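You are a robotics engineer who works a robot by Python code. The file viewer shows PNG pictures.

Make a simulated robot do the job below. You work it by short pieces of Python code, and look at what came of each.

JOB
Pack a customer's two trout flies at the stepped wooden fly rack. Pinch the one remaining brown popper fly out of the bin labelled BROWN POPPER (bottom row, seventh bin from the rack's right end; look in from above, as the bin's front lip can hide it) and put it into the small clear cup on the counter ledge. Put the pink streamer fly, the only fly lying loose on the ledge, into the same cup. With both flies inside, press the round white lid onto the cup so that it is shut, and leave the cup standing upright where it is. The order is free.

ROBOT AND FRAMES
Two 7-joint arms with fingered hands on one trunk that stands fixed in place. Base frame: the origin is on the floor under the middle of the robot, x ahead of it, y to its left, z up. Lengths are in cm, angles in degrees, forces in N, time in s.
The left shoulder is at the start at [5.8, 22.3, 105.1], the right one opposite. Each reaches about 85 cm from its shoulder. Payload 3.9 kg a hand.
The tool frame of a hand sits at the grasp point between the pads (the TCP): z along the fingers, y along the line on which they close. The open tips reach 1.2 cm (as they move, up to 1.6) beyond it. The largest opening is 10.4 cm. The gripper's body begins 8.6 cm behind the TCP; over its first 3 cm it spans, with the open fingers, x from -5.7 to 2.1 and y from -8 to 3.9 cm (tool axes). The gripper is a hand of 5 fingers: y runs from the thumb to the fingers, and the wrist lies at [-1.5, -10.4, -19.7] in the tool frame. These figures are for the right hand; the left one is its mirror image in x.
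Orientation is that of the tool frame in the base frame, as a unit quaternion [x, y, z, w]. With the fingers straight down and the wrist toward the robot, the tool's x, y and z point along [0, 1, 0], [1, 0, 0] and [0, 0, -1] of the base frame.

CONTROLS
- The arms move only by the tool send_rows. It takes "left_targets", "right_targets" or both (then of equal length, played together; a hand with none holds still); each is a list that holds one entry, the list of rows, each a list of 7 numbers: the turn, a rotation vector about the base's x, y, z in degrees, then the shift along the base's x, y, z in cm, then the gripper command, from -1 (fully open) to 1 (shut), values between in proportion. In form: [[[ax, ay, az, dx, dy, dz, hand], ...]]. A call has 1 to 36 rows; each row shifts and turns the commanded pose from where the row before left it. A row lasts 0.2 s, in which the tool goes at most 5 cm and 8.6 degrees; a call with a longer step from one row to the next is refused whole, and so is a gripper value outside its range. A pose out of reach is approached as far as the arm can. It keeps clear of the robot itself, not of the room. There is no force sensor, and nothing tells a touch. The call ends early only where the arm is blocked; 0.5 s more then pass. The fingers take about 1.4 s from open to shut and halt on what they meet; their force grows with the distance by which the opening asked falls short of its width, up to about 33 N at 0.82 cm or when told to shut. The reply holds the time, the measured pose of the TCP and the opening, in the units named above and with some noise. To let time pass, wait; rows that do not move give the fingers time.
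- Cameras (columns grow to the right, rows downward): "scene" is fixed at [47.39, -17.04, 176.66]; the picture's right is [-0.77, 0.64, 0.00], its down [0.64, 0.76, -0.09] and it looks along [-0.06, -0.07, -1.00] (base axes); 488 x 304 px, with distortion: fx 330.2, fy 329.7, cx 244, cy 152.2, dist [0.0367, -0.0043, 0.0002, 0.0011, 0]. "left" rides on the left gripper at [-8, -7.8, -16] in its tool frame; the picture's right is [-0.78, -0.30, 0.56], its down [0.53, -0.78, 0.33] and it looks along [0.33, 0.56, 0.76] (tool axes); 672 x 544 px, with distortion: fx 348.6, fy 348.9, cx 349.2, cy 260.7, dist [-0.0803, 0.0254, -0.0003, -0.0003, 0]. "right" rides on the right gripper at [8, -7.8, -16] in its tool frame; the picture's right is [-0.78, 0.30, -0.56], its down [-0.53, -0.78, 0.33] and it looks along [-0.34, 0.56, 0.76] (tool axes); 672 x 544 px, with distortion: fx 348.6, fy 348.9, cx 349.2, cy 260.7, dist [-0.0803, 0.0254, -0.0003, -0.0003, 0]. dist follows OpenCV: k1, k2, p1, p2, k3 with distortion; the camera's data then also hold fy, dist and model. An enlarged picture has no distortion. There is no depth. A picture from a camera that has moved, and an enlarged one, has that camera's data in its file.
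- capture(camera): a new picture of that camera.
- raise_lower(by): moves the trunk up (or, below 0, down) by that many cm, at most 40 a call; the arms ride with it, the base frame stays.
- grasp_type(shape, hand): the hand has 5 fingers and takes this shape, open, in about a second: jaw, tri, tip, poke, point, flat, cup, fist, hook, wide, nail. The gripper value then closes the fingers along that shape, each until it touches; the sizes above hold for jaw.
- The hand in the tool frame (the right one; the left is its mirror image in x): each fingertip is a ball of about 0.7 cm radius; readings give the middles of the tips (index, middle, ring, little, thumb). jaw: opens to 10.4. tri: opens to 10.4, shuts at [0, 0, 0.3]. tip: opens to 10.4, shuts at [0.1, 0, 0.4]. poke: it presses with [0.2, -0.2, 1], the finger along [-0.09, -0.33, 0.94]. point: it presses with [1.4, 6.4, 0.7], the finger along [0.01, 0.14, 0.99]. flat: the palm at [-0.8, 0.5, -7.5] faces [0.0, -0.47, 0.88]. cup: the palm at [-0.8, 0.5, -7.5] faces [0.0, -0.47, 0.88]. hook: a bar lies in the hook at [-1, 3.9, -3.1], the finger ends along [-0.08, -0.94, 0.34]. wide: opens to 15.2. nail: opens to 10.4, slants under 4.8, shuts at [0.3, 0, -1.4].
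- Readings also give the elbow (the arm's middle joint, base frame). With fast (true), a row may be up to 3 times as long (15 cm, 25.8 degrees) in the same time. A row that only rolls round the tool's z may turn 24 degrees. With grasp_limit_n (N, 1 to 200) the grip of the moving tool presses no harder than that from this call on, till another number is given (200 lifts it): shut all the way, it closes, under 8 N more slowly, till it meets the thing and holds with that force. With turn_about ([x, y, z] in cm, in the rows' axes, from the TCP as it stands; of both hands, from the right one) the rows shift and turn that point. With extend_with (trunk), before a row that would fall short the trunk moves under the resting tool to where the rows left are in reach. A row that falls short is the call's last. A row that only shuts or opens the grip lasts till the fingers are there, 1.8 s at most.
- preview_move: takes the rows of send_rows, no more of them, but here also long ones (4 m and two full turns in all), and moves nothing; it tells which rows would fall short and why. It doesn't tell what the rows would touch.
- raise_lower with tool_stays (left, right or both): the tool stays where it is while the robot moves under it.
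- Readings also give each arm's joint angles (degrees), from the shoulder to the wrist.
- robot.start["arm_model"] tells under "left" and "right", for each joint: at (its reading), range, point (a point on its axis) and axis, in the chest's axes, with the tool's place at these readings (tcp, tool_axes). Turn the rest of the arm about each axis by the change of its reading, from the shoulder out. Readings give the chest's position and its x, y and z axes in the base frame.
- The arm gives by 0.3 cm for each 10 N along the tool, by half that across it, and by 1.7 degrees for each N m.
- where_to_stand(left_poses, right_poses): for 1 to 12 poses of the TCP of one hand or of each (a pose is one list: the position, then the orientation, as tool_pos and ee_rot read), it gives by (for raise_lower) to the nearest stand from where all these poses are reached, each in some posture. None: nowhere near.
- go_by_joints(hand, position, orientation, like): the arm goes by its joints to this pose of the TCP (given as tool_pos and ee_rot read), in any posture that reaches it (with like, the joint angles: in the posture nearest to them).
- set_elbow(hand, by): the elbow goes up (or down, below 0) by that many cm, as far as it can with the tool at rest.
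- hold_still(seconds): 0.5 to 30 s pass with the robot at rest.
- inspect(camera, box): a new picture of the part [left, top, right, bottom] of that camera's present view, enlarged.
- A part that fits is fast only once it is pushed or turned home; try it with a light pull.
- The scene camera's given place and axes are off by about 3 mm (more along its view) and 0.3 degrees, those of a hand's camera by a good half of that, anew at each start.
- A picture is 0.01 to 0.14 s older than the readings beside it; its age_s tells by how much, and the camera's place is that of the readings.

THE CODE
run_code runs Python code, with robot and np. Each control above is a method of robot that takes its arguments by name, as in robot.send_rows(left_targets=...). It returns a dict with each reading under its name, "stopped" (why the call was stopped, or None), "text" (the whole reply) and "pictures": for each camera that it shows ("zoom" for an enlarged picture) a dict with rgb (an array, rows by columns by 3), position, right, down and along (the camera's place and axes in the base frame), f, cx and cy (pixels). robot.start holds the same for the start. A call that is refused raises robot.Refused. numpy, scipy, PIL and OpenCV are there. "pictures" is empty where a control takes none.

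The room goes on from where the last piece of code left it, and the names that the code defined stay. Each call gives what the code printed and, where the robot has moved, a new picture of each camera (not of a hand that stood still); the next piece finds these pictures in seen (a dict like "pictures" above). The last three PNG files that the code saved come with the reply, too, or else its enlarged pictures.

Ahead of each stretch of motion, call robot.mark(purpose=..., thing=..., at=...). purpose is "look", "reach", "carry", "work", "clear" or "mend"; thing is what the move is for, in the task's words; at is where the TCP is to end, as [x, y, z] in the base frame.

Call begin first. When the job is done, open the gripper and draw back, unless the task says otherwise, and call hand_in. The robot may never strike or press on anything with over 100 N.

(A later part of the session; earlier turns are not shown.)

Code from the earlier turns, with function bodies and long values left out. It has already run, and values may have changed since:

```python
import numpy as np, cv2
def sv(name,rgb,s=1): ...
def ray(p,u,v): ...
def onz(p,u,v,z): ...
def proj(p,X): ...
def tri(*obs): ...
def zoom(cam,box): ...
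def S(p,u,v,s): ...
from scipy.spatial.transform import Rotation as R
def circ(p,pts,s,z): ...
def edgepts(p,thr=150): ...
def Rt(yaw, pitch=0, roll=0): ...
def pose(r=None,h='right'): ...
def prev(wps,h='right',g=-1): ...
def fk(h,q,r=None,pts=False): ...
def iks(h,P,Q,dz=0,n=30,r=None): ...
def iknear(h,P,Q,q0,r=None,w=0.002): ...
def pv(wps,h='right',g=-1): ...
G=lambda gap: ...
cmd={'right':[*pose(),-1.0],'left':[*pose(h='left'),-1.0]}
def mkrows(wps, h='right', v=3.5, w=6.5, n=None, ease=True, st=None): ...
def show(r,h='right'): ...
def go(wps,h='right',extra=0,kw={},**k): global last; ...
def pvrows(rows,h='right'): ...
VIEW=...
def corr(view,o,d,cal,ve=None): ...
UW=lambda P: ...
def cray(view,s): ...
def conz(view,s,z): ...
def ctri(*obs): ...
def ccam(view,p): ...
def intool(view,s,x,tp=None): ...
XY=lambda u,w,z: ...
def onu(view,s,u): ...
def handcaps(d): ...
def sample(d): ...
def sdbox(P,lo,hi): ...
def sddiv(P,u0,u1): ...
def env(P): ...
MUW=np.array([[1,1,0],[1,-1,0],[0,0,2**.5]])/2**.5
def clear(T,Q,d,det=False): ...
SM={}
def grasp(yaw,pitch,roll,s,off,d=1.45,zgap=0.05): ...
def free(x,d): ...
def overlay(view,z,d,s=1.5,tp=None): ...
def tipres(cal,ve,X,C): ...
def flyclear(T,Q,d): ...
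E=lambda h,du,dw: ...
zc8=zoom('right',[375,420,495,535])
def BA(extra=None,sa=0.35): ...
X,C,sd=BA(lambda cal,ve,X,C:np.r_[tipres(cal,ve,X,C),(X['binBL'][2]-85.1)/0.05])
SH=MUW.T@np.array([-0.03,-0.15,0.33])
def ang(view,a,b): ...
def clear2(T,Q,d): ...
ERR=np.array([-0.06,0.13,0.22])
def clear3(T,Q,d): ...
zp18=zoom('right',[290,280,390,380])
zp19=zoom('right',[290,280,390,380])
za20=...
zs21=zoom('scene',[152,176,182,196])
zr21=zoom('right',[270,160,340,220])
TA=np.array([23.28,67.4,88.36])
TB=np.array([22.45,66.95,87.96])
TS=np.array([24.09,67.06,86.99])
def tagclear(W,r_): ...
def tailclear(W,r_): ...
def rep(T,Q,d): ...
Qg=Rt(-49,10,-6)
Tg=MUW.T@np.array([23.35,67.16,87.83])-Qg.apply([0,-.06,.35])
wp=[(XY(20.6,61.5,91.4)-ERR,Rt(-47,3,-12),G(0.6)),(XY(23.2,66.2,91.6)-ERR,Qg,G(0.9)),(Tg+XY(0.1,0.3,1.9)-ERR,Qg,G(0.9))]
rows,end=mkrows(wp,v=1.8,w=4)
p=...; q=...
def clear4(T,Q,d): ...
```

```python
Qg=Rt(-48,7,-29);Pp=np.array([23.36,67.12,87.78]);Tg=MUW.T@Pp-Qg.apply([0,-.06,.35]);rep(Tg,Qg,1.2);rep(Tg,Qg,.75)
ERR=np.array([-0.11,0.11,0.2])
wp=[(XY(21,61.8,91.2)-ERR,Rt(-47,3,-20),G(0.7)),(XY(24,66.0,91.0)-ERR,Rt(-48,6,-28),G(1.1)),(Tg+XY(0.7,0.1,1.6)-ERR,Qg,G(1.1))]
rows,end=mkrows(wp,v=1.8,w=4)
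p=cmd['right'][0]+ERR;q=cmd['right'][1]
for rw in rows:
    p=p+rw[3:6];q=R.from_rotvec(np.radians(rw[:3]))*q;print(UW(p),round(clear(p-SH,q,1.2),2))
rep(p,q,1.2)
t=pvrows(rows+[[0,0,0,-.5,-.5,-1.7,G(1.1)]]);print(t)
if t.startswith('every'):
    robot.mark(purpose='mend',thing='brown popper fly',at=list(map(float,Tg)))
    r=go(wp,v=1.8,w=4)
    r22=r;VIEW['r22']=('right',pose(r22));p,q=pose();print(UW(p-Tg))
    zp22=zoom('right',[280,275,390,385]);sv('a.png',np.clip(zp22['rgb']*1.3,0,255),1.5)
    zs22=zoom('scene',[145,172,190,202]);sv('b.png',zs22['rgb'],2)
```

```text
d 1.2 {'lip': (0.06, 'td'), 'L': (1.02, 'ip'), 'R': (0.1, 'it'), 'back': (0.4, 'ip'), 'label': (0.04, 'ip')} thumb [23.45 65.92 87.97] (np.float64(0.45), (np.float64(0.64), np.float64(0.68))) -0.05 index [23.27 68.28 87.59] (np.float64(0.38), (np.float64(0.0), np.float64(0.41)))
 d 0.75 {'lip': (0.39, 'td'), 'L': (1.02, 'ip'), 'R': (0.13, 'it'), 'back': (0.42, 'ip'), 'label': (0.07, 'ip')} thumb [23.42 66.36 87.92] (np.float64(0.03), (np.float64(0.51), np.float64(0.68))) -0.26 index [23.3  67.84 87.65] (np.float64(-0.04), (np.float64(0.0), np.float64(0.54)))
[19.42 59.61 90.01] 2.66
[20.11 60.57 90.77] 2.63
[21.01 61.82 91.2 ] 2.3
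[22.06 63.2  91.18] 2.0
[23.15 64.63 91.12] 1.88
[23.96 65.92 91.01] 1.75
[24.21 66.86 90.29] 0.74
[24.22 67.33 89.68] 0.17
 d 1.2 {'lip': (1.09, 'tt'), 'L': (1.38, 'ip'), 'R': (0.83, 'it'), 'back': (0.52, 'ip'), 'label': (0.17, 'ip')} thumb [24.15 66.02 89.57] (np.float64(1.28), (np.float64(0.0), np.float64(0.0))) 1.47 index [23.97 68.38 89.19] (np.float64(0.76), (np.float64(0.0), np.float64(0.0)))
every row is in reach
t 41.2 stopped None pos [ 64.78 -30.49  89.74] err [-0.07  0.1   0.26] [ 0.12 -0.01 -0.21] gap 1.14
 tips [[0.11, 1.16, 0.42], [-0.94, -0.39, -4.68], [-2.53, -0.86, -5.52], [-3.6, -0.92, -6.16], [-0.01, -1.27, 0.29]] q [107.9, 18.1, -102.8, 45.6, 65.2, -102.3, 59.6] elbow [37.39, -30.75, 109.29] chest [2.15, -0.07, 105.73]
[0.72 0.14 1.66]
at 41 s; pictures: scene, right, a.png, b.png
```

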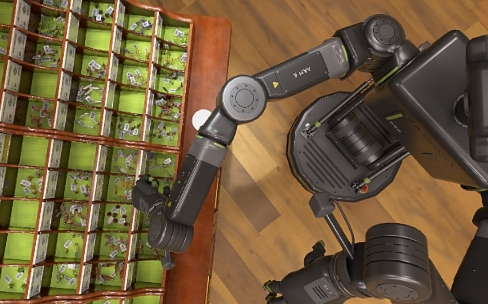

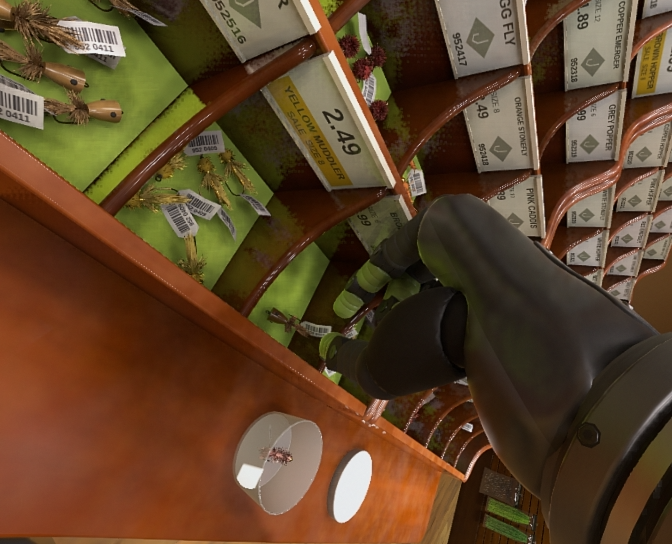

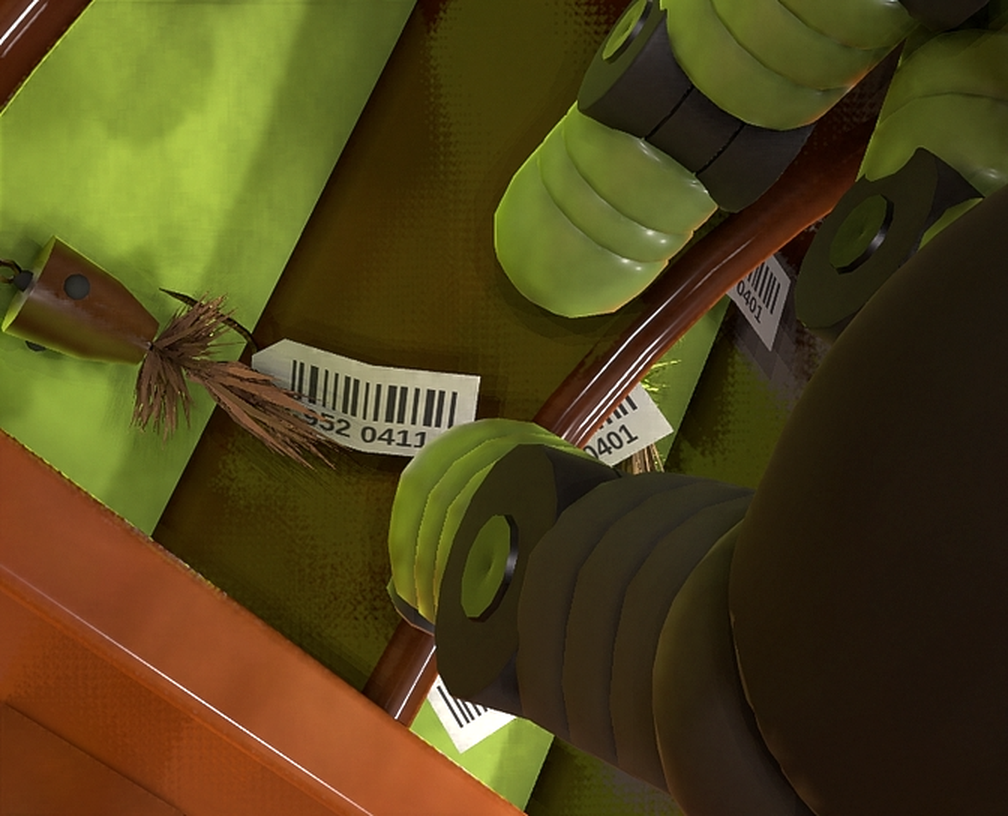

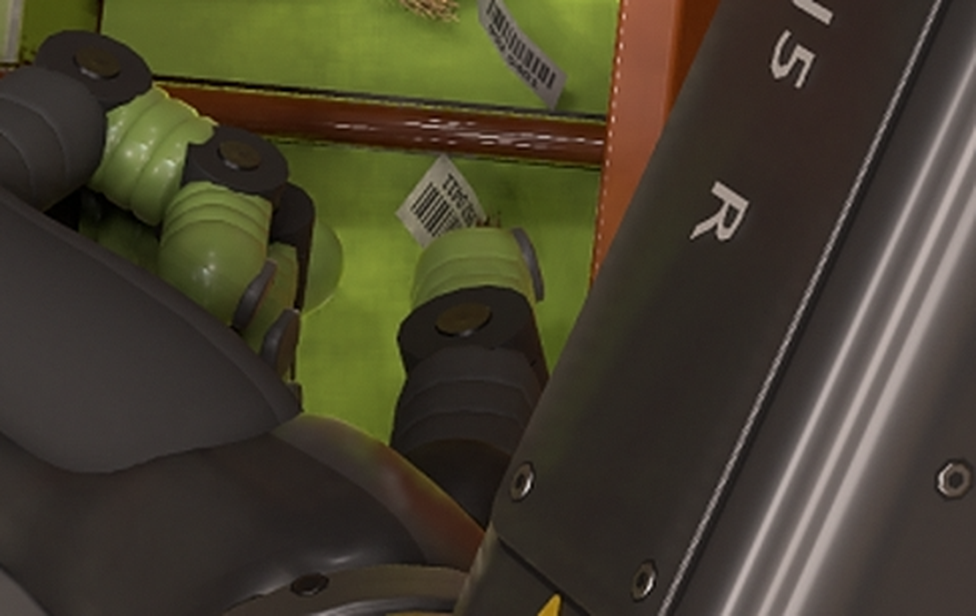

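```python
for n,a,b,c in [('tagA',(366,196),(792,269),(480,376)),('tagS',(434,291),(465,289),(287,339)),('collar',(497,338),(300,350),(178,357)),('tail',(503,208),(575,465),(322,450))]:
    W,e=ctri(('s',S(zs21,*a,2)),('r20',S(zr21,*b,1.5)),('r22',S(zp22,*c,1.5)));W2,e2=ctri(('s',S(zs21,*a,2)),('r22',S(zp22,*c,1.5)));print(n,UW(W),e,UW(W2),e2)
print('e1',UW(ctri(('s',S(zs21,488,452,2)),('r22',S(zp22,76,287,1.5)))[0]),'front',UW(ctri(('s',S(zs21,509,470,2)),('r22',S(zp22,28,282,1.5)))[0]))
print('hook tip at z',[UW(conz('r22',S(zp22,160,289,1.5),z)) for z in (85.2,85.5,85.8)])
p,q=pose()
im=cv2.resize(np.ascontiguousarray(zs22['rgb']),None,fx=2,fy=2,interpolation=cv2.INTER_CUBIC);cz=ccam('s',zs22)
for i,t in enumerate(r22['right_fingertips']):
    W=p+q.apply(t);uv=(proj(cz,W)[0]+.5)*2-.5;dep=(W-cz['position'])@cz['along'];cv2.circle(im,tuple(int(round(x)) for x in uv),int(.72*cz['f']*2/dep),(255,0,255),1,cv2.LINE_AA);print(UW(W))
sv('b.png',im)
cz=ccam('r22',zp22);print([(proj(cz,p+q.apply(r22['right_fingertips'][i]))[0]+.5)*1.5 for i in (0,4)])
```

```text
tagA [23.28 67.42 88.3 ] [0.04, 0.06, 0.03] [23.32 67.43 88.29] [0.02, 0.02]
tagS [24.09 67.08 86.94] [0.02, 0.04, 0.02] [24.12 67.08 86.93] [0.0, 0.0]
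collar [24.45 66.62 86.29] [0.05, 0.08, 0.04] [24.49 66.62 86.29] [0.02, 0.02]
tail [23.31 66.51 87.17] [0.03, 0.09, 0.07] [23.33 66.51 87.11] [0.02, 0.02]
e1 [25.51 66.66 85.92] front [25.67 66.55 85.58]
hook tip at z [array([23.96, 67.33, 85.2 ]), array([24.25, 67.22, 85.5 ]), array([24.55, 67.11, 85.8 ])]
[24.08 68.46 89.18]
[25.67 67.62 94.3 ]
[24.71 67.28 95.85]
[24.08 67.32 96.93]
[24.17 66.07 89.65]
[array([577.83, 232.96]), array([499.74, 517.7 ])]
at 41 s; pictures: b.png
```

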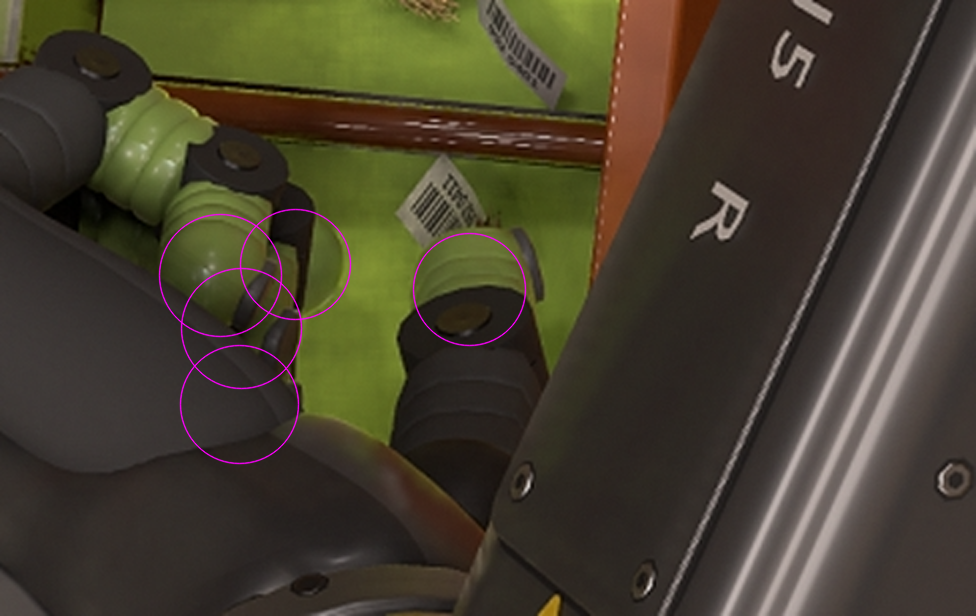

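```python
TA=np.array([23.29,67.42,88.3]);TB=np.array([22.46,66.97,87.9]);TS=np.array([24.1,67.08,86.94])
Pp=np.array([23.38,67.13,87.75]);Tg=MUW.T@Pp-Qg.apply([0.04,-.06,.35]);rep(Tg,Qg,1.2)
ERR=np.array([-0.08,0.1,0.24])
robot.mark(purpose='reach',thing='brown popper fly',at=list(map(float,Tg)))
r=go([(Tg+XY(0.3,0.08,0.65)-ERR,Qg,None),(Tg-ERR,Qg,None)],v=0.5)
r23=r;VIEW['r23']=('right',pose(r23));p,q=pose();print(UW(p-Tg));rep(p,q,1.2)
zp23=zoom('right',[280,275,390,385]);sv('a.png',np.clip(zp23['rgb']*1.3,0,255),1.5)
zs23=zoom('scene',[145,172,190,202]);sv('b.png',zs23['rgb'],2)
```

```text
d 1.2 {'lip': (0.06, 'td'), 'L': (1.02, 'ip'), 'R': (0.09, 'it'), 'back': (0.38, 'ip'), 'label': (0.03, 'ip')} thumb [23.43 65.93 87.96] (np.float64(0.47), (np.float64(0.64), np.float64(0.67))) -0.07 index [23.26 68.29 87.58] (np.float64(0.36), (np.float64(0.0), np.float64(0.4)))
t 42.7 stopped None pos [ 64.13 -30.96  88.09] err [-0.12  0.06  0.26] [ 0.06 -0.18 -0.22] gap 1.14
 tips [[0.11, 1.16, 0.42], [-0.94, -0.39, -4.68], [-2.53, -0.86, -5.52], [-3.6, -0.92, -6.16], [-0.01, -1.27, 0.29]] q [107.8, 20.1, -104.9, 49.7, 66.7, -101.3, 62.5] elbow [36.96, -31.75, 108.87] chest [1.99, -0.17, 105.71]
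[-0.05  0.    0.02]
 d 1.2 {'lip': (0.07, 'td'), 'L': (1.09, 'ip'), 'R': (0.03, 'it'), 'back': (0.38, 'ip'), 'label': (0.03, 'ip')} thumb [23.38 65.93 87.98] (np.float64(0.46), (np.float64(0.64), np.float64(0.67))) -0.04 index [23.2  68.3  87.61] (np.float64(0.36), (np.float64(0.0), np.float64(0.4)))
at 43 s; pictures: scene, right, a.png, b.png
```

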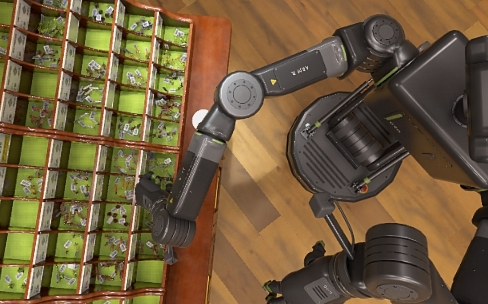

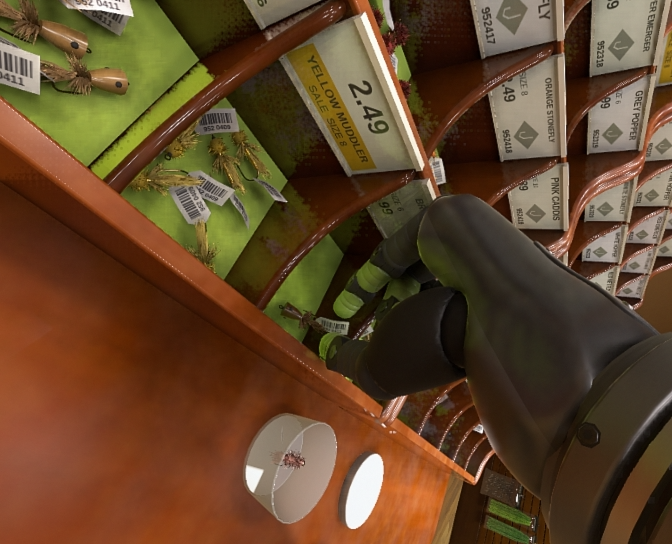

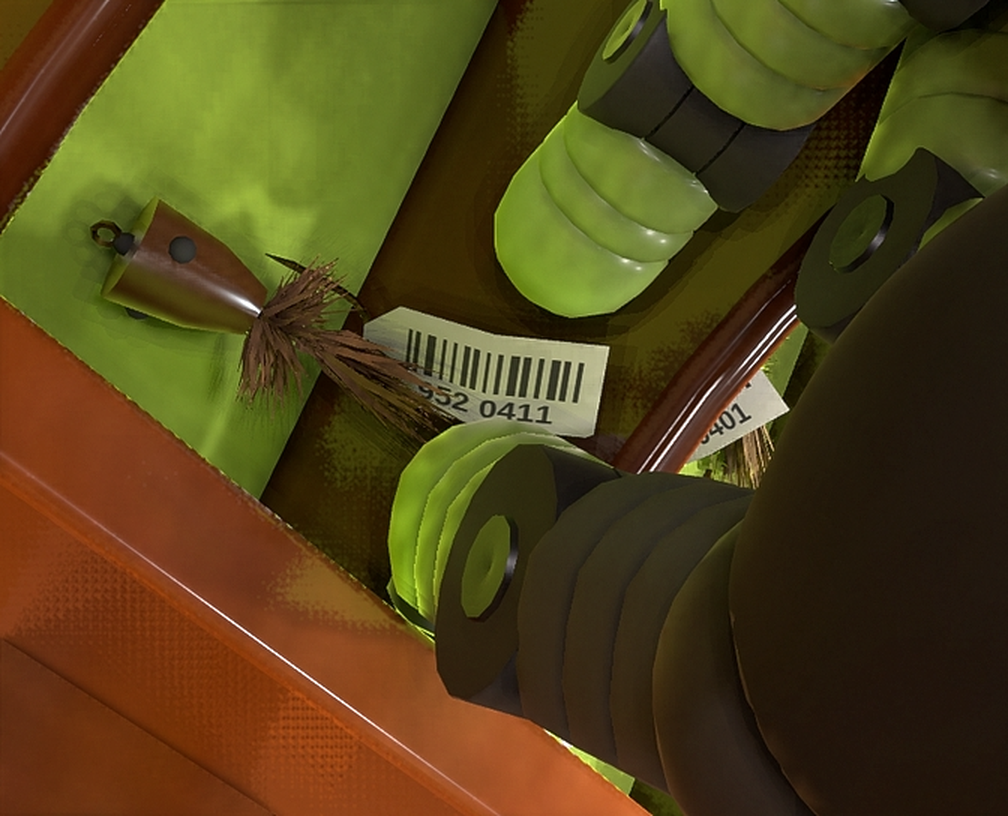

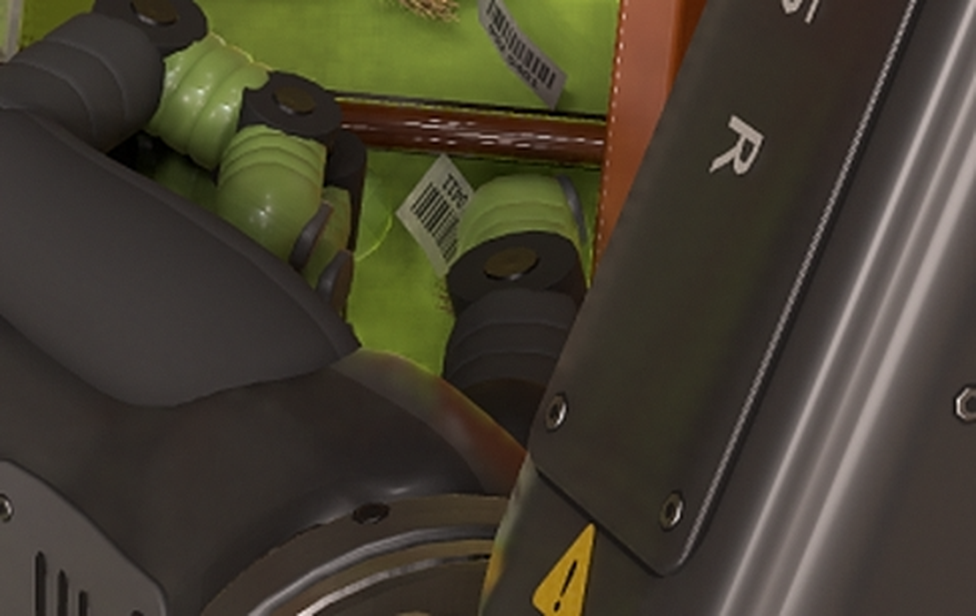

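```python
r=robot.send_rows(right_targets=[[[0,0,0,0,0,0,1.0],[0,0,0,0,0,0,1.0]]],grasp_limit_n=4);last=r;cmd['right'][2]=1.0;show(r)
r24=r;VIEW['r24']=('right',pose(r24));p,q=pose()
for i in (0,4): print(UW(p+q.apply(r['right_fingertips'][i])))
zp24=zoom('right',[280,275,390,385]);sv('a.png',np.clip(zp24['rgb']*1.3,0,255),1.5)
zs24=zoom('scene',[145,172,190,202]);sv('b.png',zs24['rgb'],2)
```

```text
t 43.9 stopped None pos [ 64.16 -30.95  88.09] err [-0.09  0.07  0.26] [ 0.06 -0.18 -0.22] gap 0.0
 tips [[0.21, 0.46, 0.38], [-0.77, -0.28, -5.14], [-2.52, -0.71, -5.91], [-3.62, -0.78, -6.5], [-0.01, -0.78, 0.42]] q [107.8, 20.1, -104.8, 49.6, 66.7, -101.3, 62.4] elbow [36.89, -31.38, 109.3] chest [2.0, -0.16, 105.71]
[23.46 67.66 87.6 ]
[23.32 66.42 87.82]
at 44 s; pictures: scene, right, a.png, b.png
```

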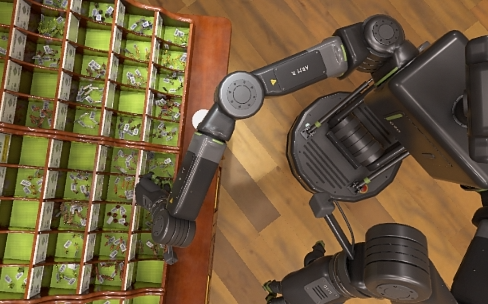

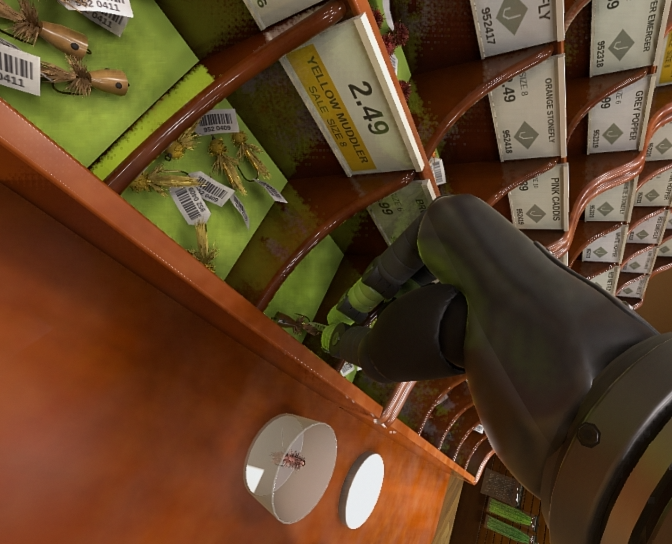

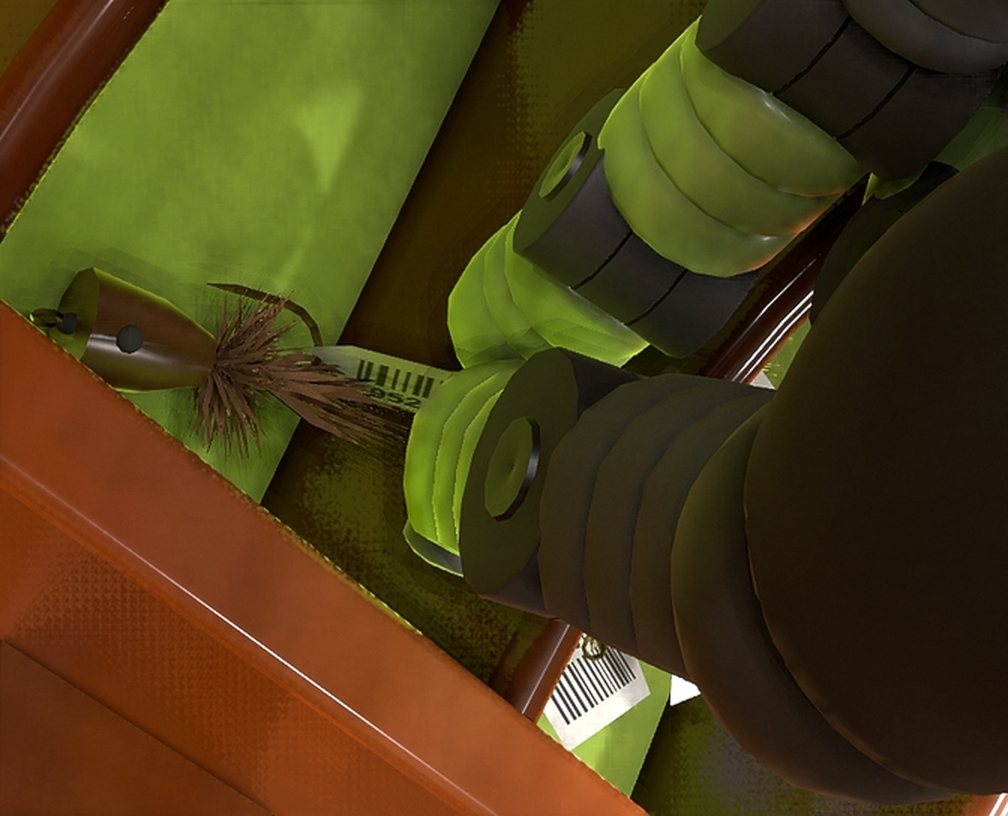

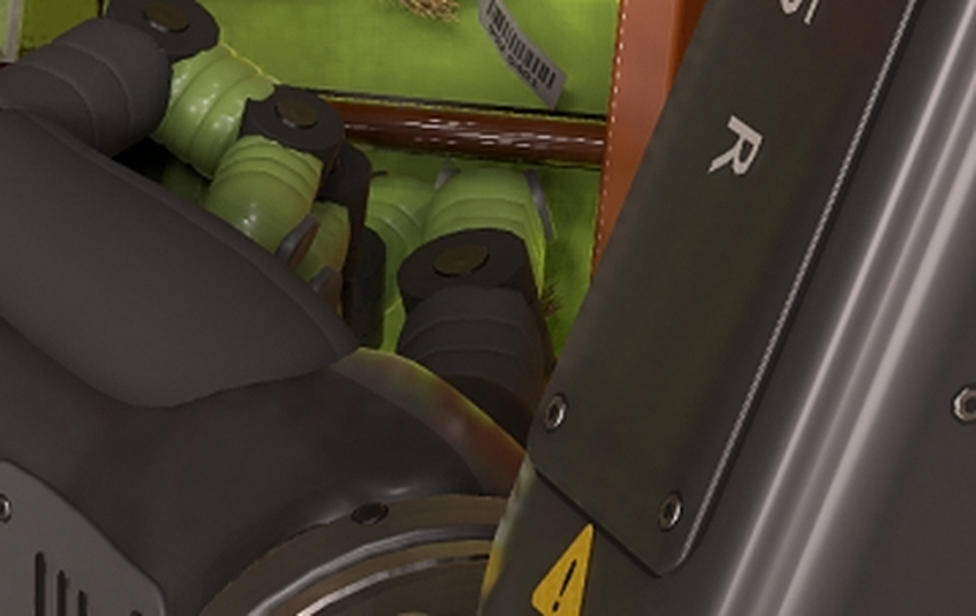

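```python
steps=[(0.05,0.02,.15),(0.1,0.05,.35),(0.1,0.05,.6),(0.1,0.05,.8),(0,0,.8),(0,0,.8),(0,0,.6),(0,0,.3)]
tot=XY(*np.sum(steps,0))
robot.mark(purpose='carry',thing='brown popper fly',at=list(map(float,cmd['right'][0]+tot)))
r=robot.send_rows(right_targets=[[[0,0,0,*map(float,XY(*s)),1.0] for s in steps]]);last=r;cmd['right'][0]=cmd['right'][0]+tot;show(r)
r25=r;VIEW['r25']=('right',pose(r25));p,q=pose();print(UW(p))
zp25=zoom('right',[265,275,375,385]);sv('a.png',np.clip(zp25['rgb']*1.3,0,255),1.5)
zs25=zoom('scene',[145,172,190,202]);sv('b.png',zs25['rgb'],2)
```

```text
t 45.9 stopped None pos [ 64.49 -30.74  92.45] err [-0.12  0.15  0.22] [ 0.06 -0.18 -0.22] gap 0.0
 tips [[0.21, 0.46, 0.38], [-0.82, -0.32, -5.28], [-2.55, -0.58, -6.09], [-3.75, -0.72, -6.72], [-0.01, -0.78, 0.42]] q [111.0, 18.3, -103.3, 45.7, 66.5, -104.0, 58.0] elbow [37.03, -30.91, 111.19] chest [1.99, -0.17, 105.71]
[23.86 67.34 92.45]
at 46 s; pictures: scene, right, a.png, b.png
```

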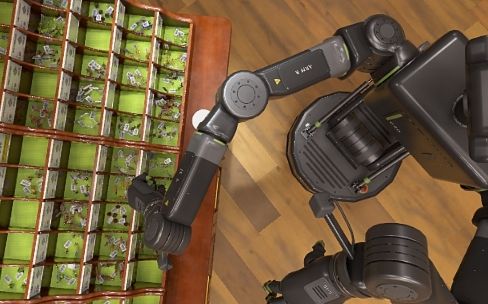

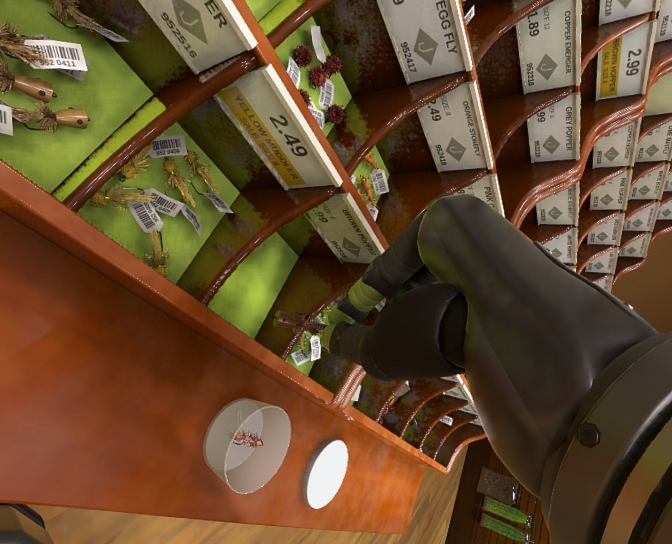

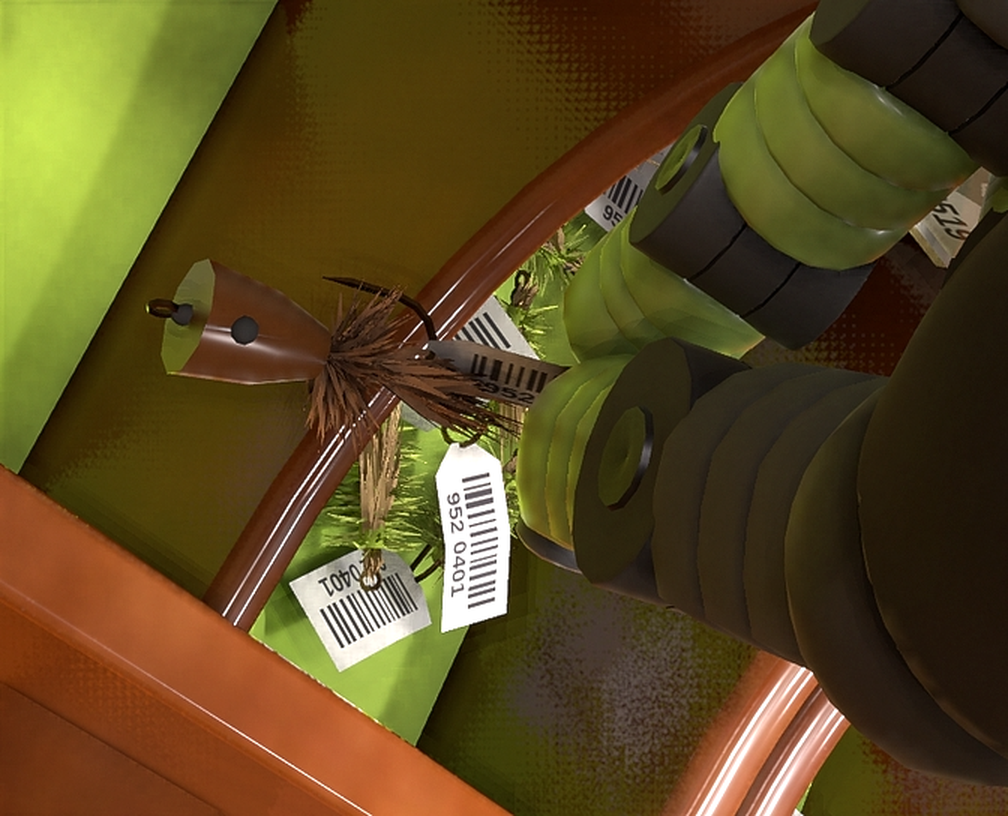

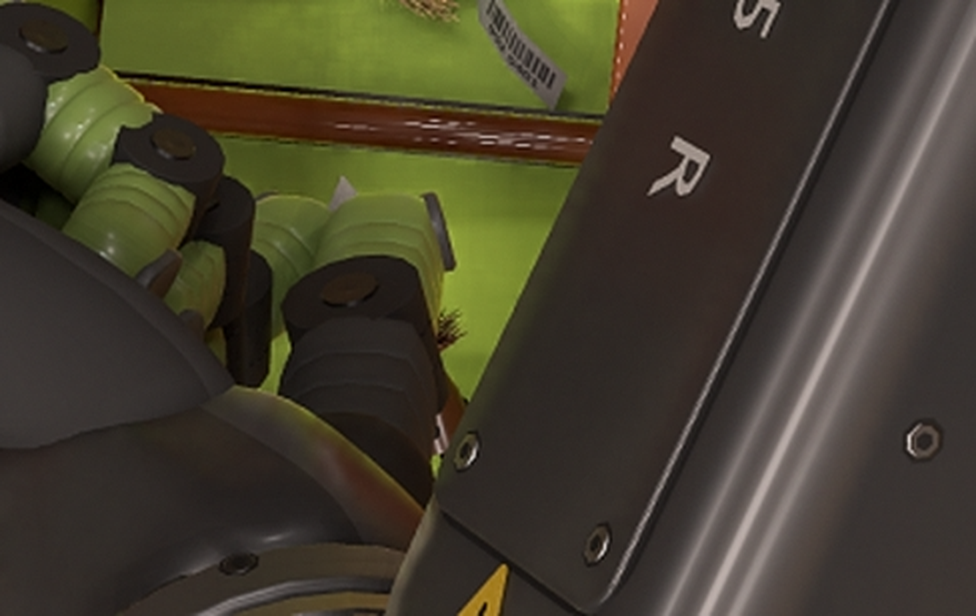

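```python
p,q=VIEW['r24'][1]
FT={}
for n,a,z in [('front',(74,316),85.55),('eyering',(47,318),85.4),('collar',(247,372),86.35),('hook',(208,284),85.9)]:
    W=conz('r24',S(zp24,*a,1.5),z);FT[n]=q.inv().apply(W-p);print(n,UW(W),FT[n])
p,q=VIEW['r25'][1]
W,e=ctri(('r25',S(zp25,330,425,1.5)),('s',S(zs25,455,327,2)));print('hackle',q.inv().apply(W-p),e)
for z in (92.0,92.3): print('tagB',q.inv().apply(conz('s',S(zs25,343,177,2),z)-p))
print('pink bead',UW(ctri(('r8',S(zc8,603,351,1.5)),('r20',S(za20,393,452,1.5)))[0]),'tail',UW(ctri(('r8',S(zc8,325,368,1.5)),('r20',S(za20,235,360,1.5)))[0]),'hook',UW(ctri(('r8',S(zc8,470,409,1.5)),('r20',S(za20,305,448,1.5)))[0]))
print('cup',UW(C['rim']))
```

```text
front [25.84 65.95 85.55] [ 3.3  -1.12  1.26]
eyering [25.93 65.86 85.4 ] [ 3.45 -1.19  1.36]
collar [24.77 66.19 86.35] [ 1.97 -0.91  1.04]
hook [25.11 66.68 85.9 ] [ 2.48 -0.4   1.21]
hackle [ 1.82 -1.03  1.82] [0.03, 0.03]
tagB [-0.67  0.03  0.88]
tagB [-0.81 -0.08  0.63]
pink bead [16.44 59.59 84.41] tail [19.73 59.42 84.24] hook [17.79 59.01 83.97]
cup [18.58 59.51 86.41]
at 46 s; pictures: none, as the robot has not moved
```

```python
Qc=Rt(-57,5,-3);Tc=XY(18.48,58.78,0)-Qc.apply([1.35,-0.6,1.05]);Tc[2]=87.45;print(UW(Tc))
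for n in FT: W=Tc+Qc.apply(FT[n]);print(n,UW(W),np.linalg.norm(W[:2]-C['rim'][:2]).round(2))
for n,t in (('tag',[-.8,0,.75]),('thumb',[0,-1.35,.3]),('index',[0,1.25,.4])): W=Tc+Qc.apply(t);print(n,UW(W),np.linalg.norm(W[:2]-C['rim'][:2]).round(2))
wp=[(XY(22.6,62.5,92.4)-ERR,Rt(-51,6,-19),None),(XY(18.3,59.5,90.6)-ERR,Rt(-56,5,-6),None),(Tc+[0,0,1.4]-ERR,Qc,None),(Tc-ERR,Qc,None)]
rows,end=mkrows(wp,v=1.4,w=3.5)
p=cmd['right'][0]+ERR;q=cmd['right'][1]
for rw in rows:
    p=p+rw[3:6];q=R.from_rotvec(np.radians(rw[:3]))*q;print(UW(p),UW(p+q.apply(FT['front'])),round(clear(p-SH,q,0.75),2))
t=pvrows(rows);print(t)
if t.startswith('every'):
    robot.mark(purpose='carry',thing='brown popper fly',at=list(map(float,Tc)))
    r=go(wp,v=1.4,w=3.5)
    r26=r;VIEW['r26']=('right',pose(r26));p,q=pose();print(UW(p))
    za26=zoom('right',[240,250,400,410]);sv('a.png',za26['rgb'],1.5)
```

```text
[17.07 59.19 87.45]
front [20.49 58.65 86.12] 2.09
eyering [20.64 58.6  86.02] 2.26
collar [19.15 58.6  86.39] 1.08
hook [19.54 59.19 86.15] 1.01
tag [16.26 58.96 86.75] 2.38
thumb [17.34 57.85 87.27] 2.08
index [16.8  60.37 86.94] 1.98
[23.84 66.76 92.46] [26.24 65.47 89.96] 1.56
[23.76 65.51 92.46] [26.27 64.27 90.03] 2.68
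[23.49 64.1  92.44] [26.13 62.93 90.13] 3.31
[22.96 62.93 92.41] [25.73 61.84 90.22] 3.27
[22.1  62.04 92.34] [25.01 61.03 90.28] 3.4
[21.04 61.19 92.06] [24.09 60.29 90.16] 3.56
[19.92 60.42 91.6 ] [23.09 59.64 89.86] 3.61
[18.86 59.79 91.01] [22.14 59.11 89.43] 3.5
[17.94 59.37 90.29] [21.3  58.77 88.84] 3.25
[17.1  59.2  89.09] [20.52 58.65 87.76] 2.62
[17.07 59.19 88.03] [20.49 58.65 86.7 ] 1.95
[17.07 59.19 87.45] [20.49 58.65 86.12] 1.58
every row is in reach
t 48.6 stopped None pos [ 53.84 -29.7   87.3 ] err [-0.17  0.18  0.09] [-0.1   0.16 -0.1 ] gap 0.0
 tips [[0.21, 0.46, 0.38], [-0.82, -0.32, -5.28], [-2.55, -0.58, -6.09], [-3.75, -0.72, -6.72], [-0.01, -0.78, 0.42]] q [113.5, 47.9, -102.6, 101.9, 69.0, -99.2, 107.2] elbow [28.92, -45.35, 110.12] chest [2.15, -0.1, 105.57]
[17.07 59.07 87.3 ]
at 49 s; pictures: scene, right, a.png
```

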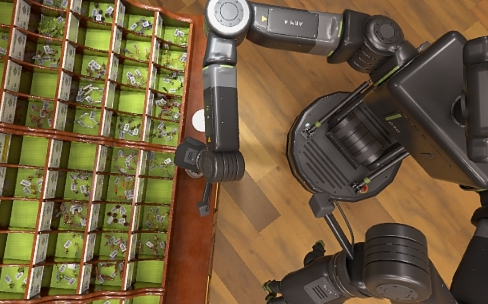

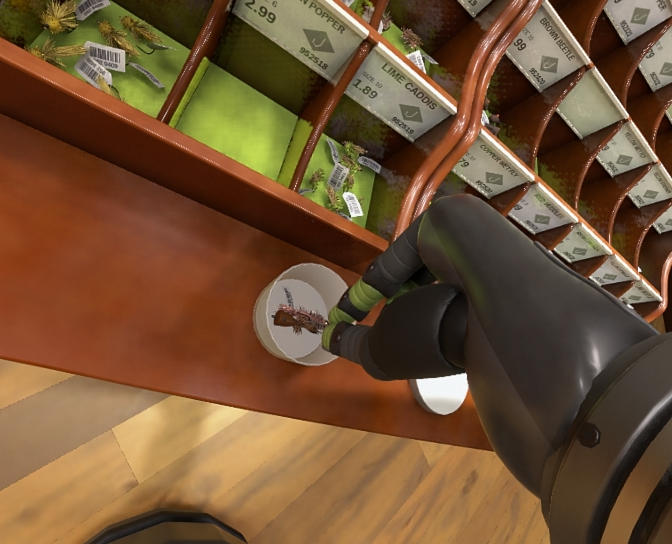

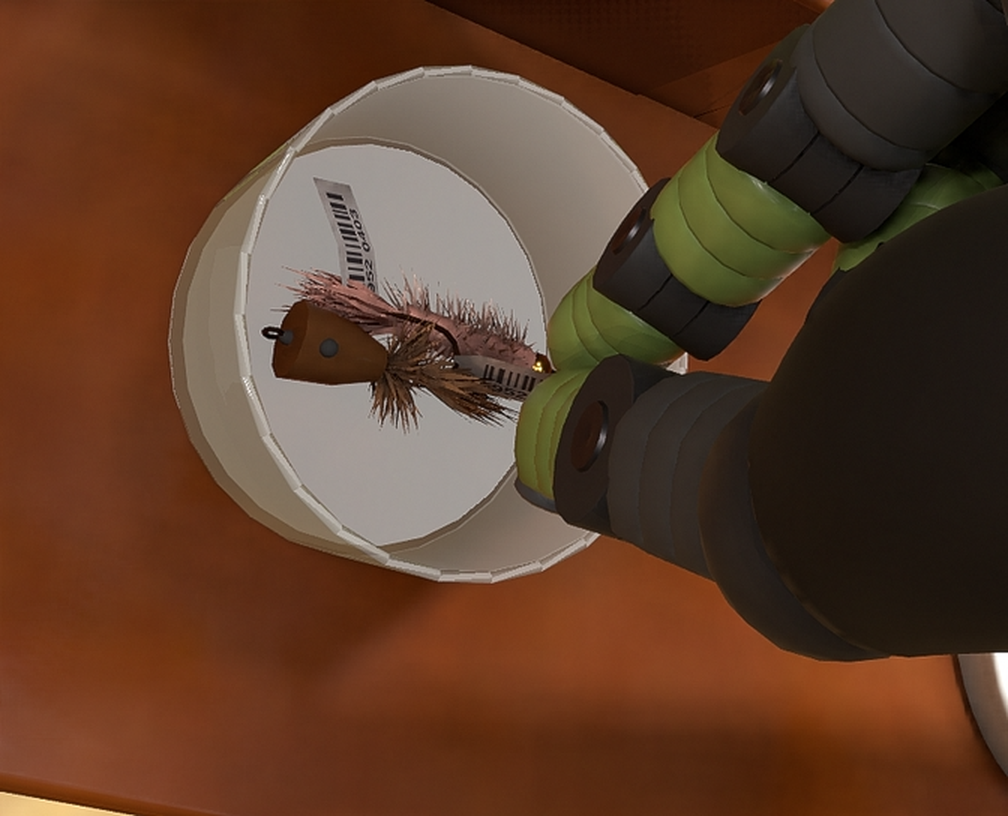

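```python
robot.mark(purpose='clear',thing='brown popper fly',at=list(map(float,Tc)))
r=robot.send_rows(right_targets=[[[0,0,0,0,0,0,G(1.3)],[0,0,0,0,0,0,G(1.3)],[0,0,0,0,0,0,G(1.3)]]]);last=r;cmd['right'][2]=G(1.3);show(r)
r27=r;VIEW['r27']=('right',pose(r27))
za27=zoom('right',[240,250,400,410]);sv('a.png',za27['rgb'],1.5)
```

```text
t 50.4 stopped None pos [ 53.83 -29.7   87.32] err [-0.18  0.18  0.11] [-0.1   0.16 -0.1 ] gap 1.3
 tips [[-0.01, 1.39, 0.36], [-0.82, -0.41, -4.64], [-2.52, -0.71, -5.65], [-3.67, -0.76, -6.18], [0.0, -1.56, 0.38]] q [113.5, 47.9, -102.6, 101.9, 69.0, -99.2, 107.2] elbow [28.92, -45.35, 110.12] chest [2.14, -0.1, 105.57]
at 50 s; pictures: scene, right, a.png
```

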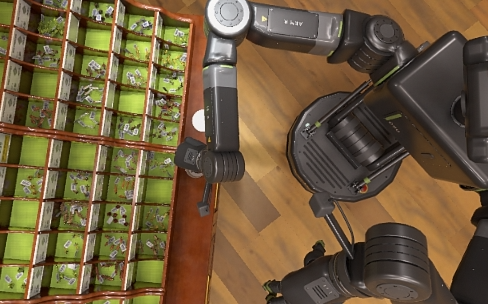

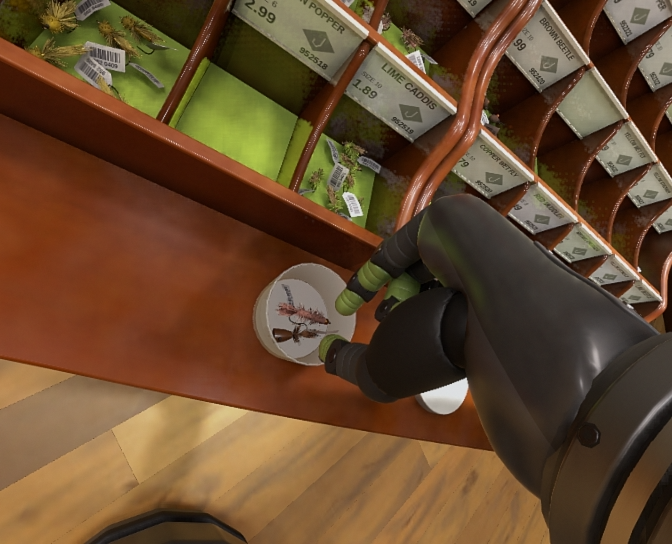

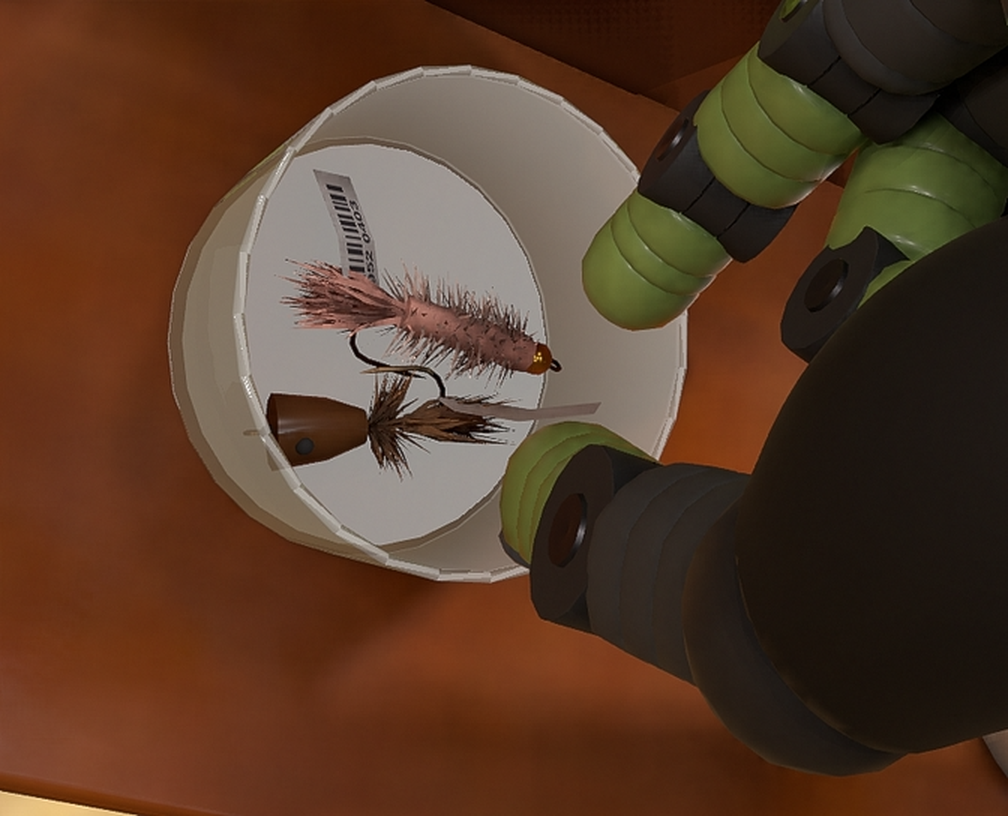

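```python
lidc=C['lid'][:2].copy()
Ql=Rt(22);Tl=np.r_[lidc,89.0]-Ql.apply([-0.15,0,0])
ERR=np.array([-0.1,0.1,0.15])
c0=cmd['right'][0]
wp=[(c0+[0,0,2.6],Rt(-54,4,-2),G(2)),(XY(11,58.8,91)-ERR,Rt(-15),G(6)),(Tl-ERR,Ql,-1.0)]
rows,end=mkrows(wp,v=2.5,w=7)
ex=[[0,0,0,0,0,-4.3,G(7)],[0,0,0,0,0,4,G(6)],[0,0,0,10,9.3,0,G(6)],[0,0,0,0,0,-2.5,G(6)]]
t=pvrows(rows+ex);print(len(rows),t)
if t.startswith('every'):
    robot.mark(purpose='reach',thing='round white lid',at=list(map(float,Tl)))
    r=go(wp,v=2.5,w=7)
    r=robot.grasp_type(shape='tri',hand='right');last=r;show(r)
    r28=r;VIEW['r28']=('right',pose(r28))
    pc=robot.capture(camera='right')['pictures']['right'];sv('c.png',pc['rgb'])
    za28=zoom('right',[200,230,420,440]);sv('a.png',za28['rgb'],1.5)
    zs28=zoom('scene',[175,150,220,186]);sv('b.png',zs28['rgb'],2)
```

```text
14 every row is in reach
t 53.7 stopped None pos [ 45.21 -37.99  89.06] err [-0.06  0.2   0.21] [-0.22 -0.13 -0.08] gap 9.89
 tips [[0.0, 5.87, 0.22], [-0.82, -0.37, -4.73], [-2.52, -0.71, -5.65], [-3.67, -0.76, -6.18], [0.04, -5.91, 0.2]] q [113.8, 89.2, -97.2, 116.4, 89.1, -59.4, 6.4] elbow [8.05, -54.81, 105.33] chest [1.88, -0.21, 105.84]
t 54.6 stopped None pos [ 45.21 -38.02  89.07] err [-0.06  0.17  0.22] [-0.29 -0.22 -0.24] gap 9.56
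 tips [[0.72, 5.87, 0.11], [-0.91, 5.38, 0.45], [-2.52, -0.71, -5.65], [-3.67, -0.76, -6.18], [0.04, -5.91, 0.2]] q [113.8, 89.2, -97.1, 116.3, 89.1, -59.5, 6.5] elbow [8.05, -54.81, 105.33] chest [1.88, -0.21, 105.84]
at 55 s; pictures: scene, right, c.png, a.png, b.png
```

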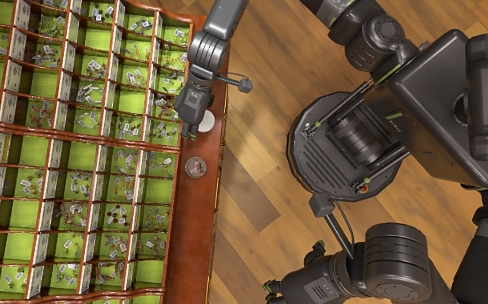

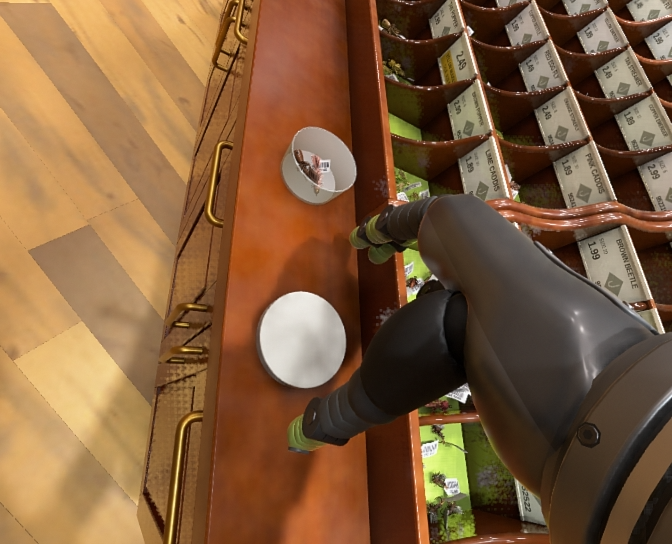

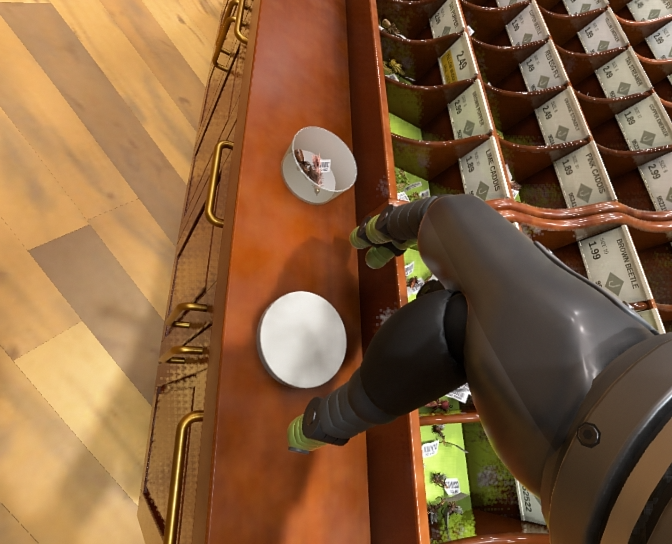

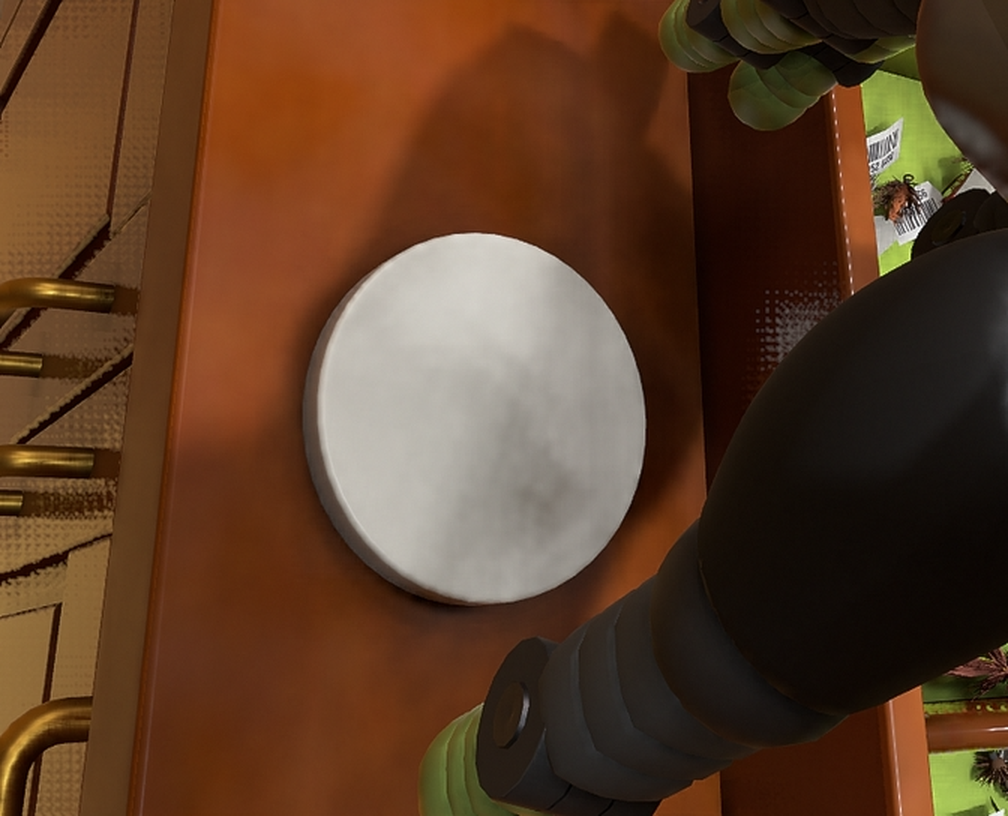

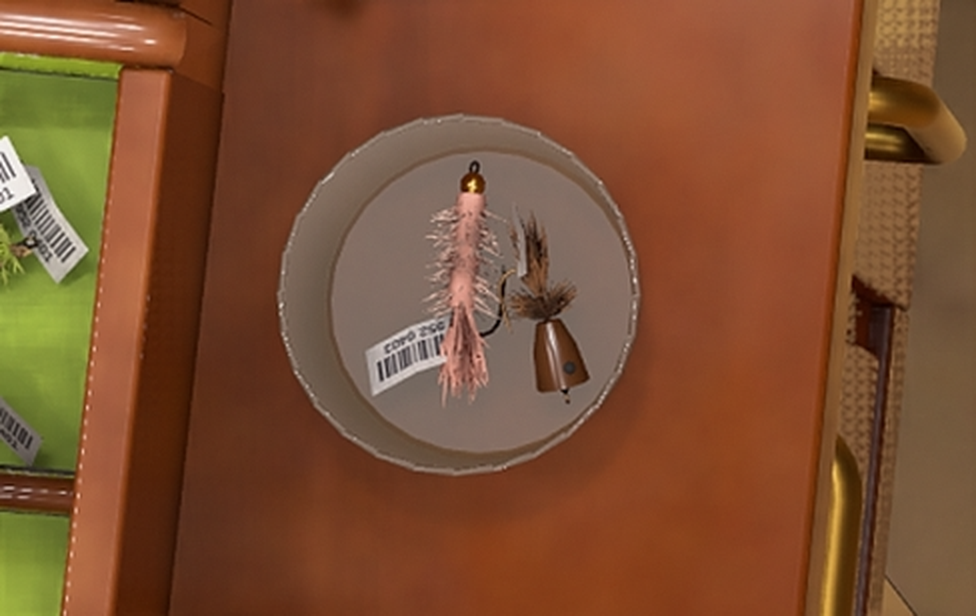

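```python
zc28=zoom('right',[270,118,370,212]);sv('a.png',zc28['rgb'],1.5)
zl28=zoom('right',[245,280,360,398]);sv('b.png',zl28['rgb'],1.5)
```

```text
at 58 s; pictures: a.png, b.png
```

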